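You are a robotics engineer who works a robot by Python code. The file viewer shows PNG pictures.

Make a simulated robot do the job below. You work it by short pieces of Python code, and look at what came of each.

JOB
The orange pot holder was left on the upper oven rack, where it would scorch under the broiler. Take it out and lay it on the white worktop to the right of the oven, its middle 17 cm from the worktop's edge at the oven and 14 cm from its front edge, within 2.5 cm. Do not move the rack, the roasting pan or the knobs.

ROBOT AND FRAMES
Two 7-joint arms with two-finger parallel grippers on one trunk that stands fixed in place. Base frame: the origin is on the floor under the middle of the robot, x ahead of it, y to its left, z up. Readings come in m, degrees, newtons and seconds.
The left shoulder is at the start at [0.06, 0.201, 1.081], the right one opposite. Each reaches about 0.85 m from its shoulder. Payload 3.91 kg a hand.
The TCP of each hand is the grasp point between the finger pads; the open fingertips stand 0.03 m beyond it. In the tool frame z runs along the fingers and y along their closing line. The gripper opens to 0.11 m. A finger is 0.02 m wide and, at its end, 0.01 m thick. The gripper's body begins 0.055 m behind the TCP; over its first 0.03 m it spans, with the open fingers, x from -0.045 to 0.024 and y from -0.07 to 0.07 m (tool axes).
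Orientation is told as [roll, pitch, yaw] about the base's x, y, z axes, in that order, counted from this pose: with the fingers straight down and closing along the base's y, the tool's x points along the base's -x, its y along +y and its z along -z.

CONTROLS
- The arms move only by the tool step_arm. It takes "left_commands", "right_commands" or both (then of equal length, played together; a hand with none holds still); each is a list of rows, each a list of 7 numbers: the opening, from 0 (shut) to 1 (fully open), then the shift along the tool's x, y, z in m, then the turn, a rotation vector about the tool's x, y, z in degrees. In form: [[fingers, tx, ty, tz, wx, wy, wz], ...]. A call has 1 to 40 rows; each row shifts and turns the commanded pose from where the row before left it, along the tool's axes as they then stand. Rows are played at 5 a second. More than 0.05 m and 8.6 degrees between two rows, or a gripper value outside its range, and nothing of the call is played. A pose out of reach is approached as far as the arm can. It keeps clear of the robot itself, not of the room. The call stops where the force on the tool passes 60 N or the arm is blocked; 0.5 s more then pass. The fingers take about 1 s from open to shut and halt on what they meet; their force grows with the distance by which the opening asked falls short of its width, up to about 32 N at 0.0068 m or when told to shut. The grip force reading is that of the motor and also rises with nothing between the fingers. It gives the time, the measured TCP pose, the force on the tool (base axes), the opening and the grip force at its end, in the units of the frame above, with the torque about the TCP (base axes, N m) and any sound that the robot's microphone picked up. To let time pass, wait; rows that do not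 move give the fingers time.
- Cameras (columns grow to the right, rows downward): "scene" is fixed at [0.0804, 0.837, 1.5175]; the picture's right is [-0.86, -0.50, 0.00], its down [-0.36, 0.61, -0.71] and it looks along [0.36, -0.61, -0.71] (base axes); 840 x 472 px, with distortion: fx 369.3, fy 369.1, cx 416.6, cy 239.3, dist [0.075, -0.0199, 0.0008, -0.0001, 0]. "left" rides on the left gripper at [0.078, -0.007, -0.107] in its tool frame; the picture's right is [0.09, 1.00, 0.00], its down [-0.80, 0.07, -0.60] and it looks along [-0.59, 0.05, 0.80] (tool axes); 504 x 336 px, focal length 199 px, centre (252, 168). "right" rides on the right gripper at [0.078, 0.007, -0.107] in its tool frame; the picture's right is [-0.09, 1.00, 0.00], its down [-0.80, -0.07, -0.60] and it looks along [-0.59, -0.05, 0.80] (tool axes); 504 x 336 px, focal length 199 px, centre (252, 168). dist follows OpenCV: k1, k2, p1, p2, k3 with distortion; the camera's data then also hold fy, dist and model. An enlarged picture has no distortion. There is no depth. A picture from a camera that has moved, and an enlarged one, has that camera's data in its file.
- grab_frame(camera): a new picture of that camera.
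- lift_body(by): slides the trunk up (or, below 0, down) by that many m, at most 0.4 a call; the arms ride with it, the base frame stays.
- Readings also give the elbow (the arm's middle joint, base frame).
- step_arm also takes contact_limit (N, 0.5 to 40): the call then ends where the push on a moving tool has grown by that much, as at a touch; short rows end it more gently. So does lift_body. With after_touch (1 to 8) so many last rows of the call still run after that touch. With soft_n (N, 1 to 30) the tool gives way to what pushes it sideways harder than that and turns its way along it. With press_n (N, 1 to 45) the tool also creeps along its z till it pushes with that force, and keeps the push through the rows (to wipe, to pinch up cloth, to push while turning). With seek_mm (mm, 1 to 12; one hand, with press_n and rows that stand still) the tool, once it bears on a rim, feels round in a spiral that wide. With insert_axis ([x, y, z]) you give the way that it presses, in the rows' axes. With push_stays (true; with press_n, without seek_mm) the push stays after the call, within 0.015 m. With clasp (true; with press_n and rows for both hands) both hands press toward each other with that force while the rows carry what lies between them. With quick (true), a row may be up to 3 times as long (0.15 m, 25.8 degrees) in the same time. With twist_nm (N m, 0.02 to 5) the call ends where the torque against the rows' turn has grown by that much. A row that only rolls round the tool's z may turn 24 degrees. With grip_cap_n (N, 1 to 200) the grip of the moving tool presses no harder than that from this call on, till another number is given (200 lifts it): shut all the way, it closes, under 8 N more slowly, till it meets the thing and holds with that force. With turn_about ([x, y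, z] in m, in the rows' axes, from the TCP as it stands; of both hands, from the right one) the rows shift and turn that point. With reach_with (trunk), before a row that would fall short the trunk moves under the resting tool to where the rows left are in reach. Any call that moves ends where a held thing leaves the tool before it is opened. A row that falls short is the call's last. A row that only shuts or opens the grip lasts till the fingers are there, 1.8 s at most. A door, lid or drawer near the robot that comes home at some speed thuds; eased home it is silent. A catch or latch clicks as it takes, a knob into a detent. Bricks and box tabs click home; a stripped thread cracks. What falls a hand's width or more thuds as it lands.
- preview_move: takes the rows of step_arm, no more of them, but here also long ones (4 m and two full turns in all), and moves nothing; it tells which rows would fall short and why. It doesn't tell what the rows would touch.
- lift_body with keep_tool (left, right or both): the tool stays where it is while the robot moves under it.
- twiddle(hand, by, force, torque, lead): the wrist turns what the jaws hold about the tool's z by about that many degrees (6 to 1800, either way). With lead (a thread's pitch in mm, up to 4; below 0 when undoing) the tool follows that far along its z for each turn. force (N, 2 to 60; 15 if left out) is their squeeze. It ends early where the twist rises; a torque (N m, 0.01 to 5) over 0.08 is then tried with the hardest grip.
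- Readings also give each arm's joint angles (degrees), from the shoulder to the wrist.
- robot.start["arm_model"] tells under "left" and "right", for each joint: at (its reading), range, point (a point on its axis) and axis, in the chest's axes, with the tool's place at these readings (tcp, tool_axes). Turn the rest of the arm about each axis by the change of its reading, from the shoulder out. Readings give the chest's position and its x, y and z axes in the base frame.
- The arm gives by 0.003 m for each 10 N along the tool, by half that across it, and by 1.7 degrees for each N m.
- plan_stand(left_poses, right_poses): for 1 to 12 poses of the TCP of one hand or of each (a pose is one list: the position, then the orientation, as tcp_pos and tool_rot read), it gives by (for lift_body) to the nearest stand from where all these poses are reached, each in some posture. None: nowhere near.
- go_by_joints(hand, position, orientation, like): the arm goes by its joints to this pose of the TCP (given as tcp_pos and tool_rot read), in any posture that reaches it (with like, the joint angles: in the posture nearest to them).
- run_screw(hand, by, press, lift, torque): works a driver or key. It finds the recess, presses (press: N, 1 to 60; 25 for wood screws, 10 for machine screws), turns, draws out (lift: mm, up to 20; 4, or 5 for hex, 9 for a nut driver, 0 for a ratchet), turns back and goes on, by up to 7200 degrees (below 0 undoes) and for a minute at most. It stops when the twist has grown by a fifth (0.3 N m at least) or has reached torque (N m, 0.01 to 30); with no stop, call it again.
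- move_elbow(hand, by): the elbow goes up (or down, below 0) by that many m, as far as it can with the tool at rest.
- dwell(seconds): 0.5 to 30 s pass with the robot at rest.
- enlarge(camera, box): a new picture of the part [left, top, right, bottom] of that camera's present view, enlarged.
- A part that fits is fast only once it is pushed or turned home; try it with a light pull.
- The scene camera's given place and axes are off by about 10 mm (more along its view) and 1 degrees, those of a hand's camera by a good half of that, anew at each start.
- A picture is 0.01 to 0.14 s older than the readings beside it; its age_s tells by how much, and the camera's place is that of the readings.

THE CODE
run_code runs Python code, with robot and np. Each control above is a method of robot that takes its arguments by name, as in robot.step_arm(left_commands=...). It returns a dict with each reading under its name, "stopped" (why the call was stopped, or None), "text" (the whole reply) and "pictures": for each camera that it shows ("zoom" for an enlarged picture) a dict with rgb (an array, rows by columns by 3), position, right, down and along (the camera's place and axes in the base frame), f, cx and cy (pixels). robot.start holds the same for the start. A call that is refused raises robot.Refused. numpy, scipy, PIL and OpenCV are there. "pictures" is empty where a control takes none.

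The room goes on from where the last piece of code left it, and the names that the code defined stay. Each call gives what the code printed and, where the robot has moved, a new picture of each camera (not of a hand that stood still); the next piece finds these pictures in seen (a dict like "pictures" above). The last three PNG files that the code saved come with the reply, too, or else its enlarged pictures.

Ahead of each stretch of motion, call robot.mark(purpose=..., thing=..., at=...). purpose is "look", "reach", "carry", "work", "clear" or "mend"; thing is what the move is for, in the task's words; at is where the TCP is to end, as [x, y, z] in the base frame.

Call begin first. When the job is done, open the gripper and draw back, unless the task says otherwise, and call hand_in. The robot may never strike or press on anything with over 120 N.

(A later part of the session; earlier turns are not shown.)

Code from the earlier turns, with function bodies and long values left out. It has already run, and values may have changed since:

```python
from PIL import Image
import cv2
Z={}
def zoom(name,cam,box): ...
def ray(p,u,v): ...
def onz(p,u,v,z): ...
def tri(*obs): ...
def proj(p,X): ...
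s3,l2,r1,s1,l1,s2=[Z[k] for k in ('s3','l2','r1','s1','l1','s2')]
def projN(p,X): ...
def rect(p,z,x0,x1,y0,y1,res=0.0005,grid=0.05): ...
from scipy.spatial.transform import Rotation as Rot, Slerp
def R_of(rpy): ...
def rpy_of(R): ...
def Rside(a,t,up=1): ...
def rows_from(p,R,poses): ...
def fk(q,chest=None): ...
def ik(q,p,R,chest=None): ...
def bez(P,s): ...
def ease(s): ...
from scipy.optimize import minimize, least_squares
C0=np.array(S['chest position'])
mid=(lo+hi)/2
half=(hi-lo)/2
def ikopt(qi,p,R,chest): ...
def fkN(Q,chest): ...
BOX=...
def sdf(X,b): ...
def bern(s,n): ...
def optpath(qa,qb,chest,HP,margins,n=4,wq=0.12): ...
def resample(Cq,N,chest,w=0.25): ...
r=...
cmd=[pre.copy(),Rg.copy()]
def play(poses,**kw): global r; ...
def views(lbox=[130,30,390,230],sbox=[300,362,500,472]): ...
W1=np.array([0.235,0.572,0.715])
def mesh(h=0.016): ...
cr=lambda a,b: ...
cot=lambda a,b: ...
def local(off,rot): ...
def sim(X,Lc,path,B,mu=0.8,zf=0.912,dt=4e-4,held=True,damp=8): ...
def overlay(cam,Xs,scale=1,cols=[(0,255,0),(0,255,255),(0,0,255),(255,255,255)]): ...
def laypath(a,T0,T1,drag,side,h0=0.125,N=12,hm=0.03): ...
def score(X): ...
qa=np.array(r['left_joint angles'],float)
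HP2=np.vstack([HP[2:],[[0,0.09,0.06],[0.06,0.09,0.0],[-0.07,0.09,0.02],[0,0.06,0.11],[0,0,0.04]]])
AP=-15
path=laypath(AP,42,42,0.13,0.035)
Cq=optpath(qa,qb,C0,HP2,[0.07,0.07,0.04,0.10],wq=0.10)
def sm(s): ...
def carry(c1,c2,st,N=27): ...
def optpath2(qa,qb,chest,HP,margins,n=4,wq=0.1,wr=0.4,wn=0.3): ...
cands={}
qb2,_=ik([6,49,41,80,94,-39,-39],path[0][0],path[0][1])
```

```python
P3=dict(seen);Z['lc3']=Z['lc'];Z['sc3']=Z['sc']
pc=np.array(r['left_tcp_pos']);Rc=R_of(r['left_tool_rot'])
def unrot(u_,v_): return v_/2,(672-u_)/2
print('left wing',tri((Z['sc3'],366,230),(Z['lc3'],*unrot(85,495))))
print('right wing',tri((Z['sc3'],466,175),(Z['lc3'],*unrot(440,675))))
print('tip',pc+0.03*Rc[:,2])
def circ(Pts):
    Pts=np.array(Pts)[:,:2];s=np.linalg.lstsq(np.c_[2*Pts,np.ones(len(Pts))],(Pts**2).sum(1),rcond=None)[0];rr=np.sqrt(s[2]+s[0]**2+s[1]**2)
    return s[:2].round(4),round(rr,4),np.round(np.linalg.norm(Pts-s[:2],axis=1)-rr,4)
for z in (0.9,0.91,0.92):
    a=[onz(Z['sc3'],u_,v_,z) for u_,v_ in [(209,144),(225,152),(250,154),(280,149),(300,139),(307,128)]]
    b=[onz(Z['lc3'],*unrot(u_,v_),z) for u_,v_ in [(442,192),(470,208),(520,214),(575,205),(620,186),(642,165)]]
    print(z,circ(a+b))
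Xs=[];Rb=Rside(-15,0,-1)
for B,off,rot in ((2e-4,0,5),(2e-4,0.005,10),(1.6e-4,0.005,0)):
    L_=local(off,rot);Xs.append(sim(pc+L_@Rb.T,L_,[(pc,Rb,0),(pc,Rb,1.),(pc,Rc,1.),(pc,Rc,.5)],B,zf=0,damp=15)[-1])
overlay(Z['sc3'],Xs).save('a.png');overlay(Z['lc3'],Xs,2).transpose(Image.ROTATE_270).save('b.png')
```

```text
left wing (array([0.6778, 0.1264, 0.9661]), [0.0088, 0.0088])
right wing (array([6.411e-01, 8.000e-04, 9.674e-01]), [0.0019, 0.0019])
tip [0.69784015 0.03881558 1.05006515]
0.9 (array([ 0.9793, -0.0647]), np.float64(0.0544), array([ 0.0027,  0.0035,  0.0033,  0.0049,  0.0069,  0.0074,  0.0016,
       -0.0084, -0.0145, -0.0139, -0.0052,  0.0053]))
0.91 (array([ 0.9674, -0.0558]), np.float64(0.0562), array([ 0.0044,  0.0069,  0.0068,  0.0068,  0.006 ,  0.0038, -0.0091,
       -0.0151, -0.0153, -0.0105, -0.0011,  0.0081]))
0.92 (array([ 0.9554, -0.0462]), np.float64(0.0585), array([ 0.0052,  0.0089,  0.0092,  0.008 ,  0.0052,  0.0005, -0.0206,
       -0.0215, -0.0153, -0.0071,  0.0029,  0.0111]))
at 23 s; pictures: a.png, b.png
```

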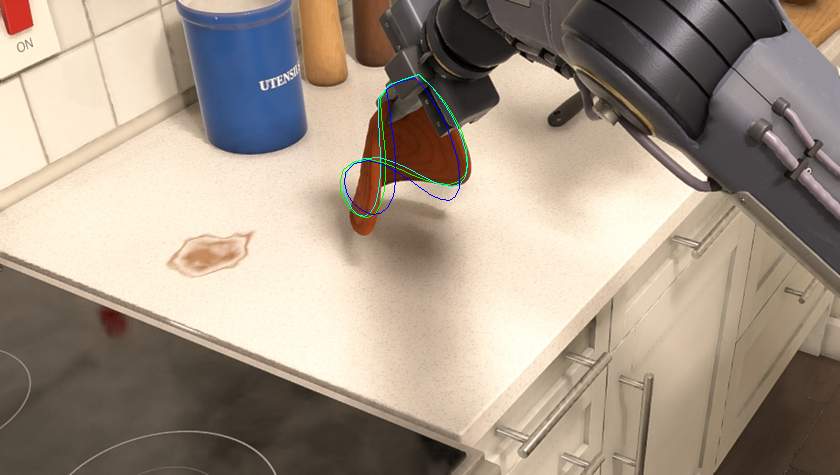

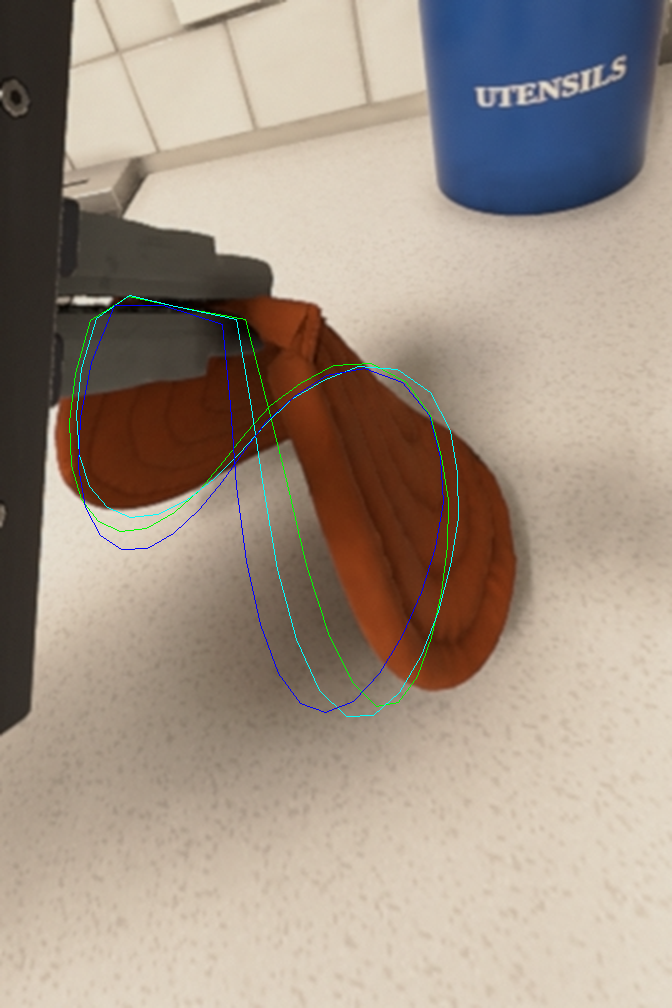

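```python
ZT=0.911
path2=laypath(AP,42,42,0.13,0.035,h0=0.123,N=13)
robot.mark(purpose='carry',thing='orange pot holder',at=[float(v) for v in path2[-1][0]])
play([(0,p,R) for p,R,_ in path2[1:]])
views(lbox=[130,0,450,230],sbox=[290,90,490,230])
```

```text
t: 26.1
left_tcp_pos: [0.5629, 0.1133, 0.9465]
left_tool_rot: [-48.2, 0.2, 75.0]
left_force: [0.2, 0.6, 0.5]
left_ft_torque: [-0.02, 0.0, -0.02]
left_grip_width: 0.0019
left_grasp_force: 20.3
left_joint angles: [19.0, 44.3, 33.8, 113.7, 47.0, -31.8, 10.0]
left_elbow: [0.2821, 0.3602, 1.2842]
left joints allow a turn about the tool's z of: [360.0, -230.0]
trunk travel left (down, up): [-0.525, 0.065]
chest position: [0.0013, -0.0004, 1.0816]
chest axes: [[1.0, 0.0, -0.002], [0.0, 1.0, -0.0004], [0.002, 0.0004, 1.0]]
aim [0.5596 0.1146 0.9451] [-48.   0.  75.] stopped None
at 26 s; pictures: scene, left, c.png, b.png
```

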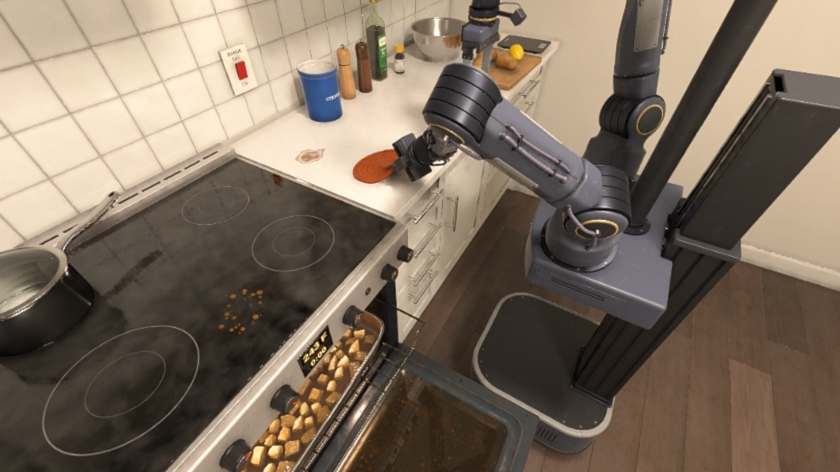

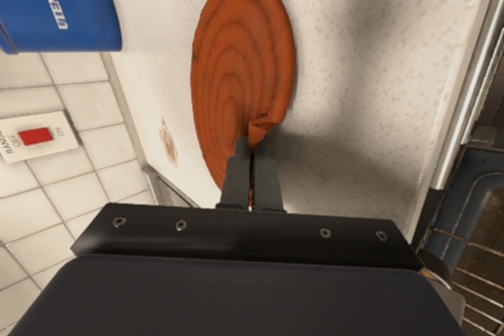

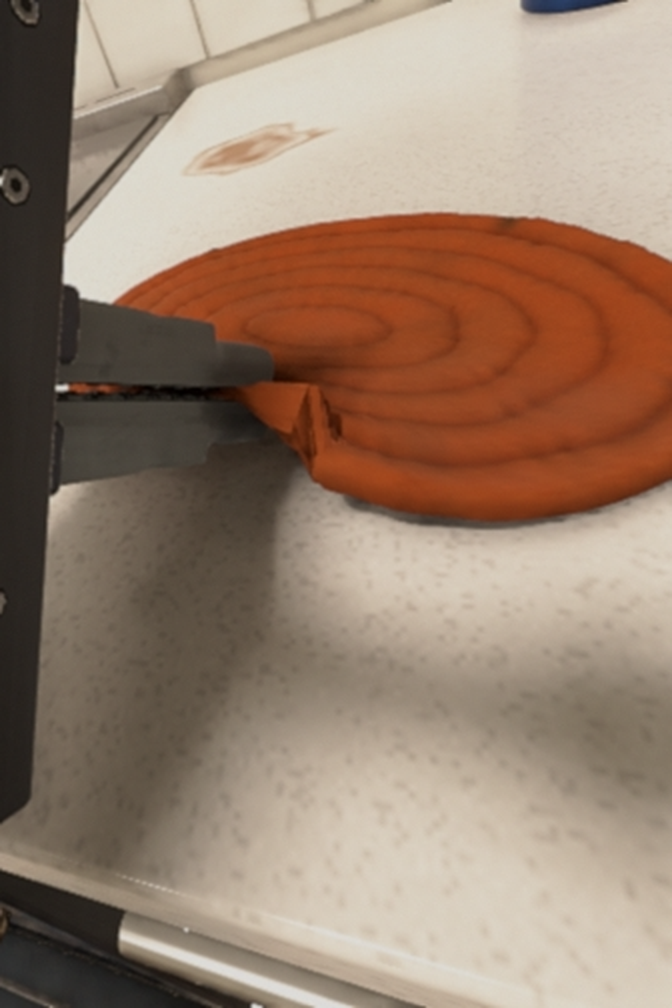

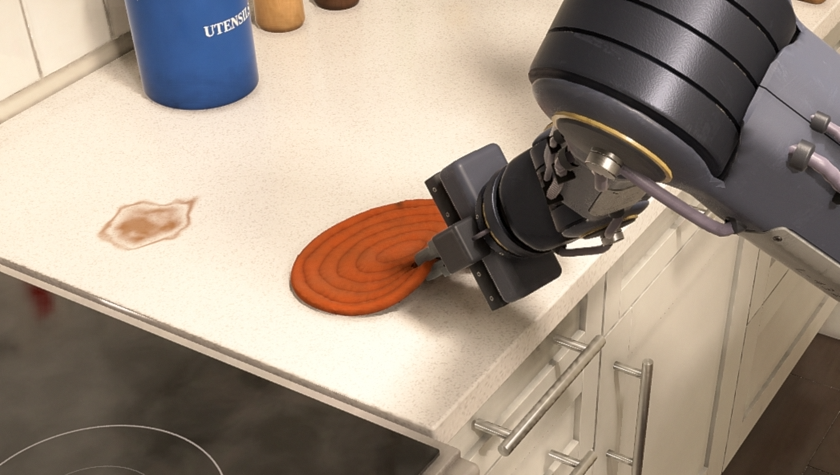

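```python
P4=dict(seen);Z['lc4']=Z['lc'];Z['sc4']=Z['sc']
print('centre',tri((Z['sc4'],380,256),(Z['lc4'],*unrot(317,328))))
print('spot',tri((Z['sc4'],399,205),(Z['lc4'],*unrot(510,224))))
print('stain tip',tri((Z['sc4'],196,198),(Z['lc4'],*unrot(335,128))))
for z in (0.902,0.908):
    c=onz(Z['sc4'],380,256,z+0.008);fe=onz(Z['sc4'],540,320,z);k=onz(Z['sc4'],433,431,z);se=onz(Z['sc4'],240,352,z)
    print(z,'scene',c.round(3),k.round(3),se.round(3),'front',round(c[0]-k[0],3),'side',round(se[1]-c[1],3))
    c=onz(Z['lc4'],*unrot(317,328),z+0.008);fe=onz(Z['lc4'],*unrot(150,885),z);print('  hand',c.round(3),fe.round(3),onz(Z['lc4'],*unrot(70,240),z).round(3))
rect(Z['sc4'],0.908,0.42,0.80,-0.06,0.34,res=0.0006).save('a.png')
```

```text
centre (array([0.6385, 0.1026, 0.9045]), [0.0032, 0.0032])
spot (array([0.6589, 0.041 , 0.9178]), [0.0054, 0.0054])
stain tip (array([0.8316, 0.1115, 0.9085]), [0.0051, 0.0051])
0.902 scene [0.629 0.113 0.91 ] [0.476 0.269 0.902] [0.656 0.267 0.902] front 0.153 side 0.154
  hand [0.636 0.101 0.91 ] [0.48  0.117 0.902] [0.79  0.284 0.902]
0.908 scene [0.624 0.12  0.916] [0.472 0.275 0.908] [0.651 0.273 0.908] front 0.151 side 0.153
  hand [0.627 0.099 0.916] [0.48  0.114 0.908] [0.774 0.273 0.908]
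at 26 s; pictures: a.png
```

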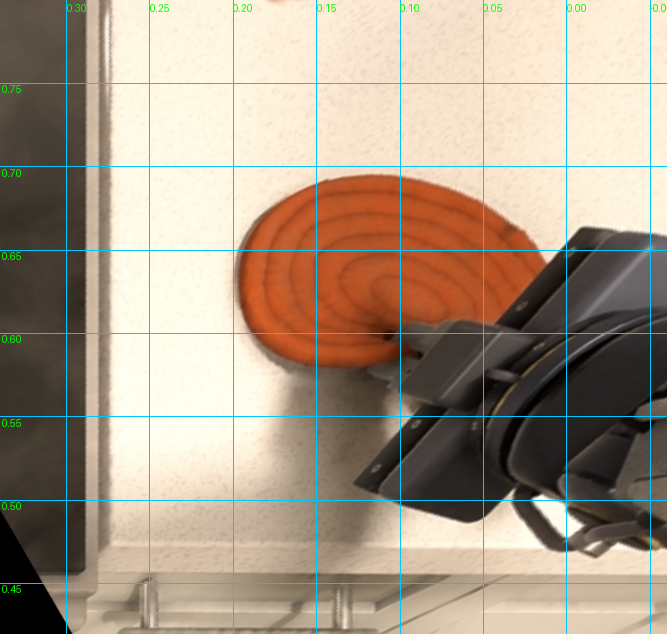

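```python
zz=zoom('s8','scene',[345,138,435,192])
rgb=np.asarray(zz['rgb']).astype(np.uint8)
def orange(rgb):
    h=cv2.cvtColor(rgb,cv2.COLOR_RGB2HSV);m=((h[...,0]<14)&(h[...,1]>150)&(h[...,2]>60)).astype(np.uint8)
    return max(cv2.findContours(m,cv2.RETR_EXTERNAL,cv2.CHAIN_APPROX_NONE)[0],key=len)[:,0]
c=orange(rgb);W=np.array([onz(zz,u_,v_,0.913) for u_,v_ in c])
ok=(W[:,0]>0.65)|((W[:,1]>0.18)&(W[:,0]>0.61))
def fe(x,a_,b_):
    d=W[ok,:2]-x[:2];cs,sn=np.cos(x[2]),np.sin(x[2])
    return np.hypot((d@[cs,sn])/b_,(d@[-sn,cs])/a_)-1
for a_,b_ in ((0.1,0.065),(0.1,0.07),(0.105,0.07),(0.11,0.072)):
    s_=least_squares(fe,[0.615,0.1,-0.3],args=(a_,b_));print(a_,b_,s_.x.round(4),np.std(s_.fun).round(4))
```

```text
0.1 0.065 [ 0.6213  0.1043 -0.2402] 0.0164
0.1 0.07 [ 0.6167  0.1043 -0.2788] 0.007
0.105 0.07 [ 0.6147  0.1002 -0.3254] 0.0132
0.11 0.072 [ 0.6108  0.0963 -0.3779] 0.0152
at 26 s; pictures: 071_zoom.png
```

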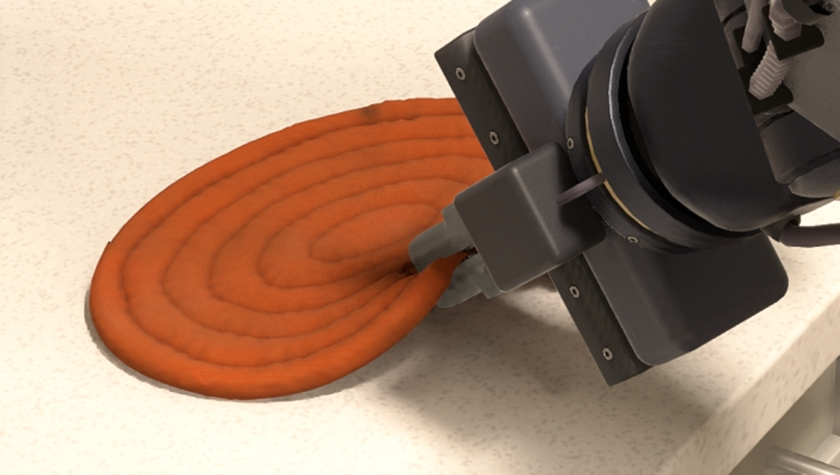

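```python
pe,Re=cmd[0].copy(),cmd[1].copy()
f=np.array([np.cos(np.radians(AP)),np.sin(np.radians(AP)),0]);up=np.array([0,0,1.])
a0=pe+0.007*up
END=a0-0.105*f+0.085*up
poses=[(0.22,pe+h*up,Re) for h in (0.003,0.005,0.0065,0.007)]
for i in range(1,12):
    s=ease(i/11)
    poses.append((0.22+0.78*sm((s-0.55)/0.45),bez([a0,a0-0.055*f+0.002*up,a0-0.09*f+0.02*up,END],s),Re))
for g,p,R in poses:print(round(g,2),p.round(3),(p+R@[0,0.055*g+0.01,0.03]).round(3))
robot.mark(purpose='clear',thing='orange pot holder',at=[float(v) for v in END])
play(poses)
views(lbox=[100,0,420,230],sbox=[290,100,490,240])
```

```text
0.22 [0.56  0.115 0.948] [0.567 0.113 0.912]
0.22 [0.56  0.115 0.95 ] [0.567 0.113 0.914]
0.22 [0.56  0.115 0.952] [0.567 0.113 0.915]
0.22 [0.56  0.115 0.952] [0.567 0.113 0.916]
0.22 [0.551 0.117 0.953] [0.558 0.115 0.916]
0.22 [0.539 0.12  0.954] [0.546 0.118 0.917]
0.22 [0.526 0.123 0.956] [0.534 0.122 0.92 ]
0.22 [0.513 0.127 0.96 ] [0.52  0.125 0.924]
0.22 [0.5   0.13  0.967] [0.508 0.129 0.93 ]
0.22 [0.489 0.134 0.976] [0.496 0.132 0.939]
0.35 [0.479 0.136 0.987] [0.482 0.135 0.945]
0.6 [0.471 0.138 1.   ] [0.465 0.14  0.947]
0.83 [0.465 0.14  1.013] [0.451 0.144 0.952]
0.97 [0.461 0.141 1.026] [0.442 0.146 0.959]
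1.0 [0.458 0.142 1.037] [0.438 0.147 0.969]
t: 30.1
left_tcp_pos: [0.4601, 0.1411, 1.0364]
left_tool_rot: [-48.4, -0.1, 75.0]
left_force: [0.2, 0.6, -0.6]
left_ft_torque: [-0.01, -0.02, 0.01]
left_grip_width: 0.1095
left_grasp_force: 0.1
left_joint angles: [22.6, 14.5, 37.9, 131.7, 63.3, -21.5, 7.2]
left_elbow: [0.1388, 0.3448, 1.3786]
left joints allow a turn about the tool's z of: [360.0, -220.0]
trunk travel left (down, up): [-0.525, 0.065]
chest position: [0.0021, 0.0002, 1.0811]
chest axes: [[1.0, 0.0, -0.0015], [0.0, 1.0, -0.0004], [0.0015, 0.0004, 1.0]]
aim [0.4582 0.1417 1.0371] [-48.   0.  75.] stopped None
at 30 s; pictures: scene, left, c.png, b.png
```

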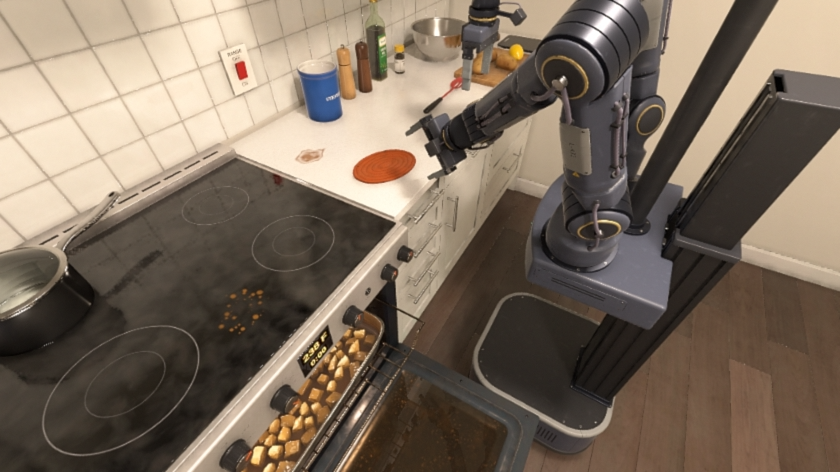

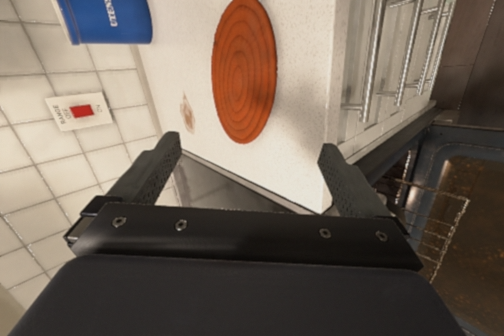

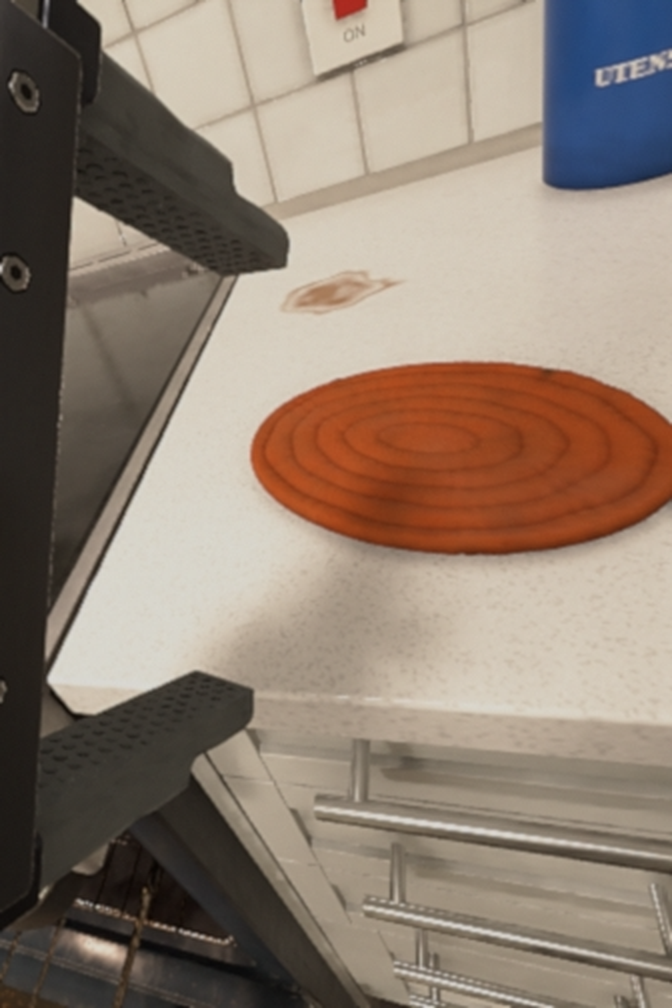

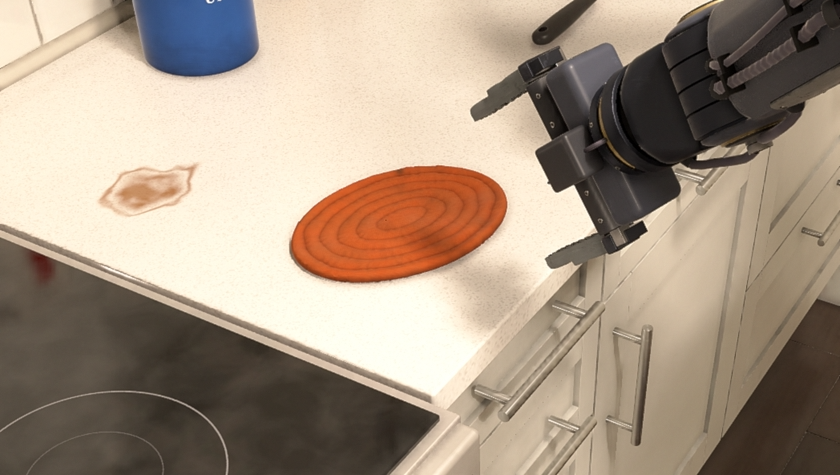

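```python
sc=Z['sc'];lc=Z['lc']
c=orange(np.asarray(sc['rgb']).astype(np.uint8));W=np.array([onz(sc,u_,v_,0.912) for u_,v_ in c])
el=cv2.fitEllipse((W[:,:2]*1000).astype(np.float32));print(el)
k=onz(sc,433,397,0.908);se=onz(sc,240,318,0.908)
print('scene: front',el[0][0]/1000-k[0],'side',se[1]-el[0][1]/1000)
cc=onz(lc,*unrot(428,438),0.916);k=onz(lc,*unrot(52,680),0.908);fe_=onz(lc,*unrot(350,700),0.908);se=onz(lc,*unrot(150,467),0.908)
print('hand',cc.round(3),k.round(3),fe_.round(3),se.round(3),'front',cc[0]-fe_[0],'side',se[1]-cc[1])
n1=zoom('s9','scene',[220,290,500,472])
Image.fromarray(np.vstack([np.asarray(s1['rgb']),np.asarray(n1['rgb'])]).astype(np.uint8)).save('a.png')
```

```text
((613.96875, 104.48269653320312), (145.34645080566406, 197.8480987548828), 161.2035369873047)
scene: front 0.14174527360395361 side 0.1685208405951389
hand [0.622 0.099 0.916] [0.478 0.268 0.908] [0.479 0.13  0.908] [0.634 0.269 0.908] front 0.1436406737147164 side 0.1705211457123994
at 30 s; pictures: a.png
```

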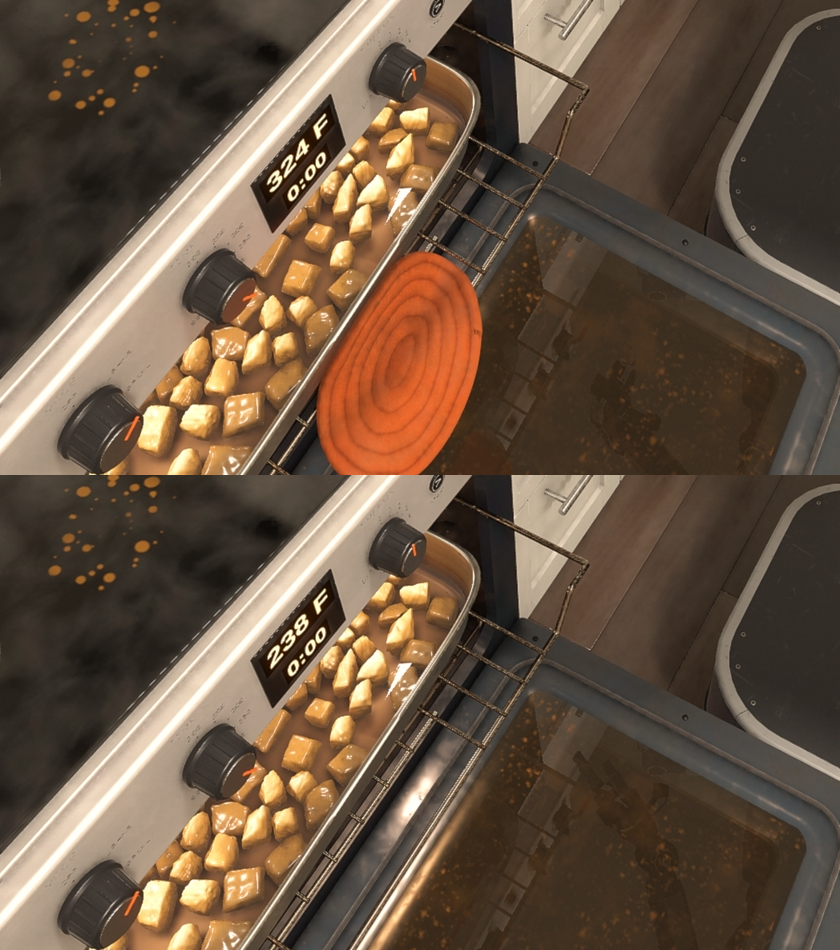

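Request:
hand_in()

```text
Handed in.
```

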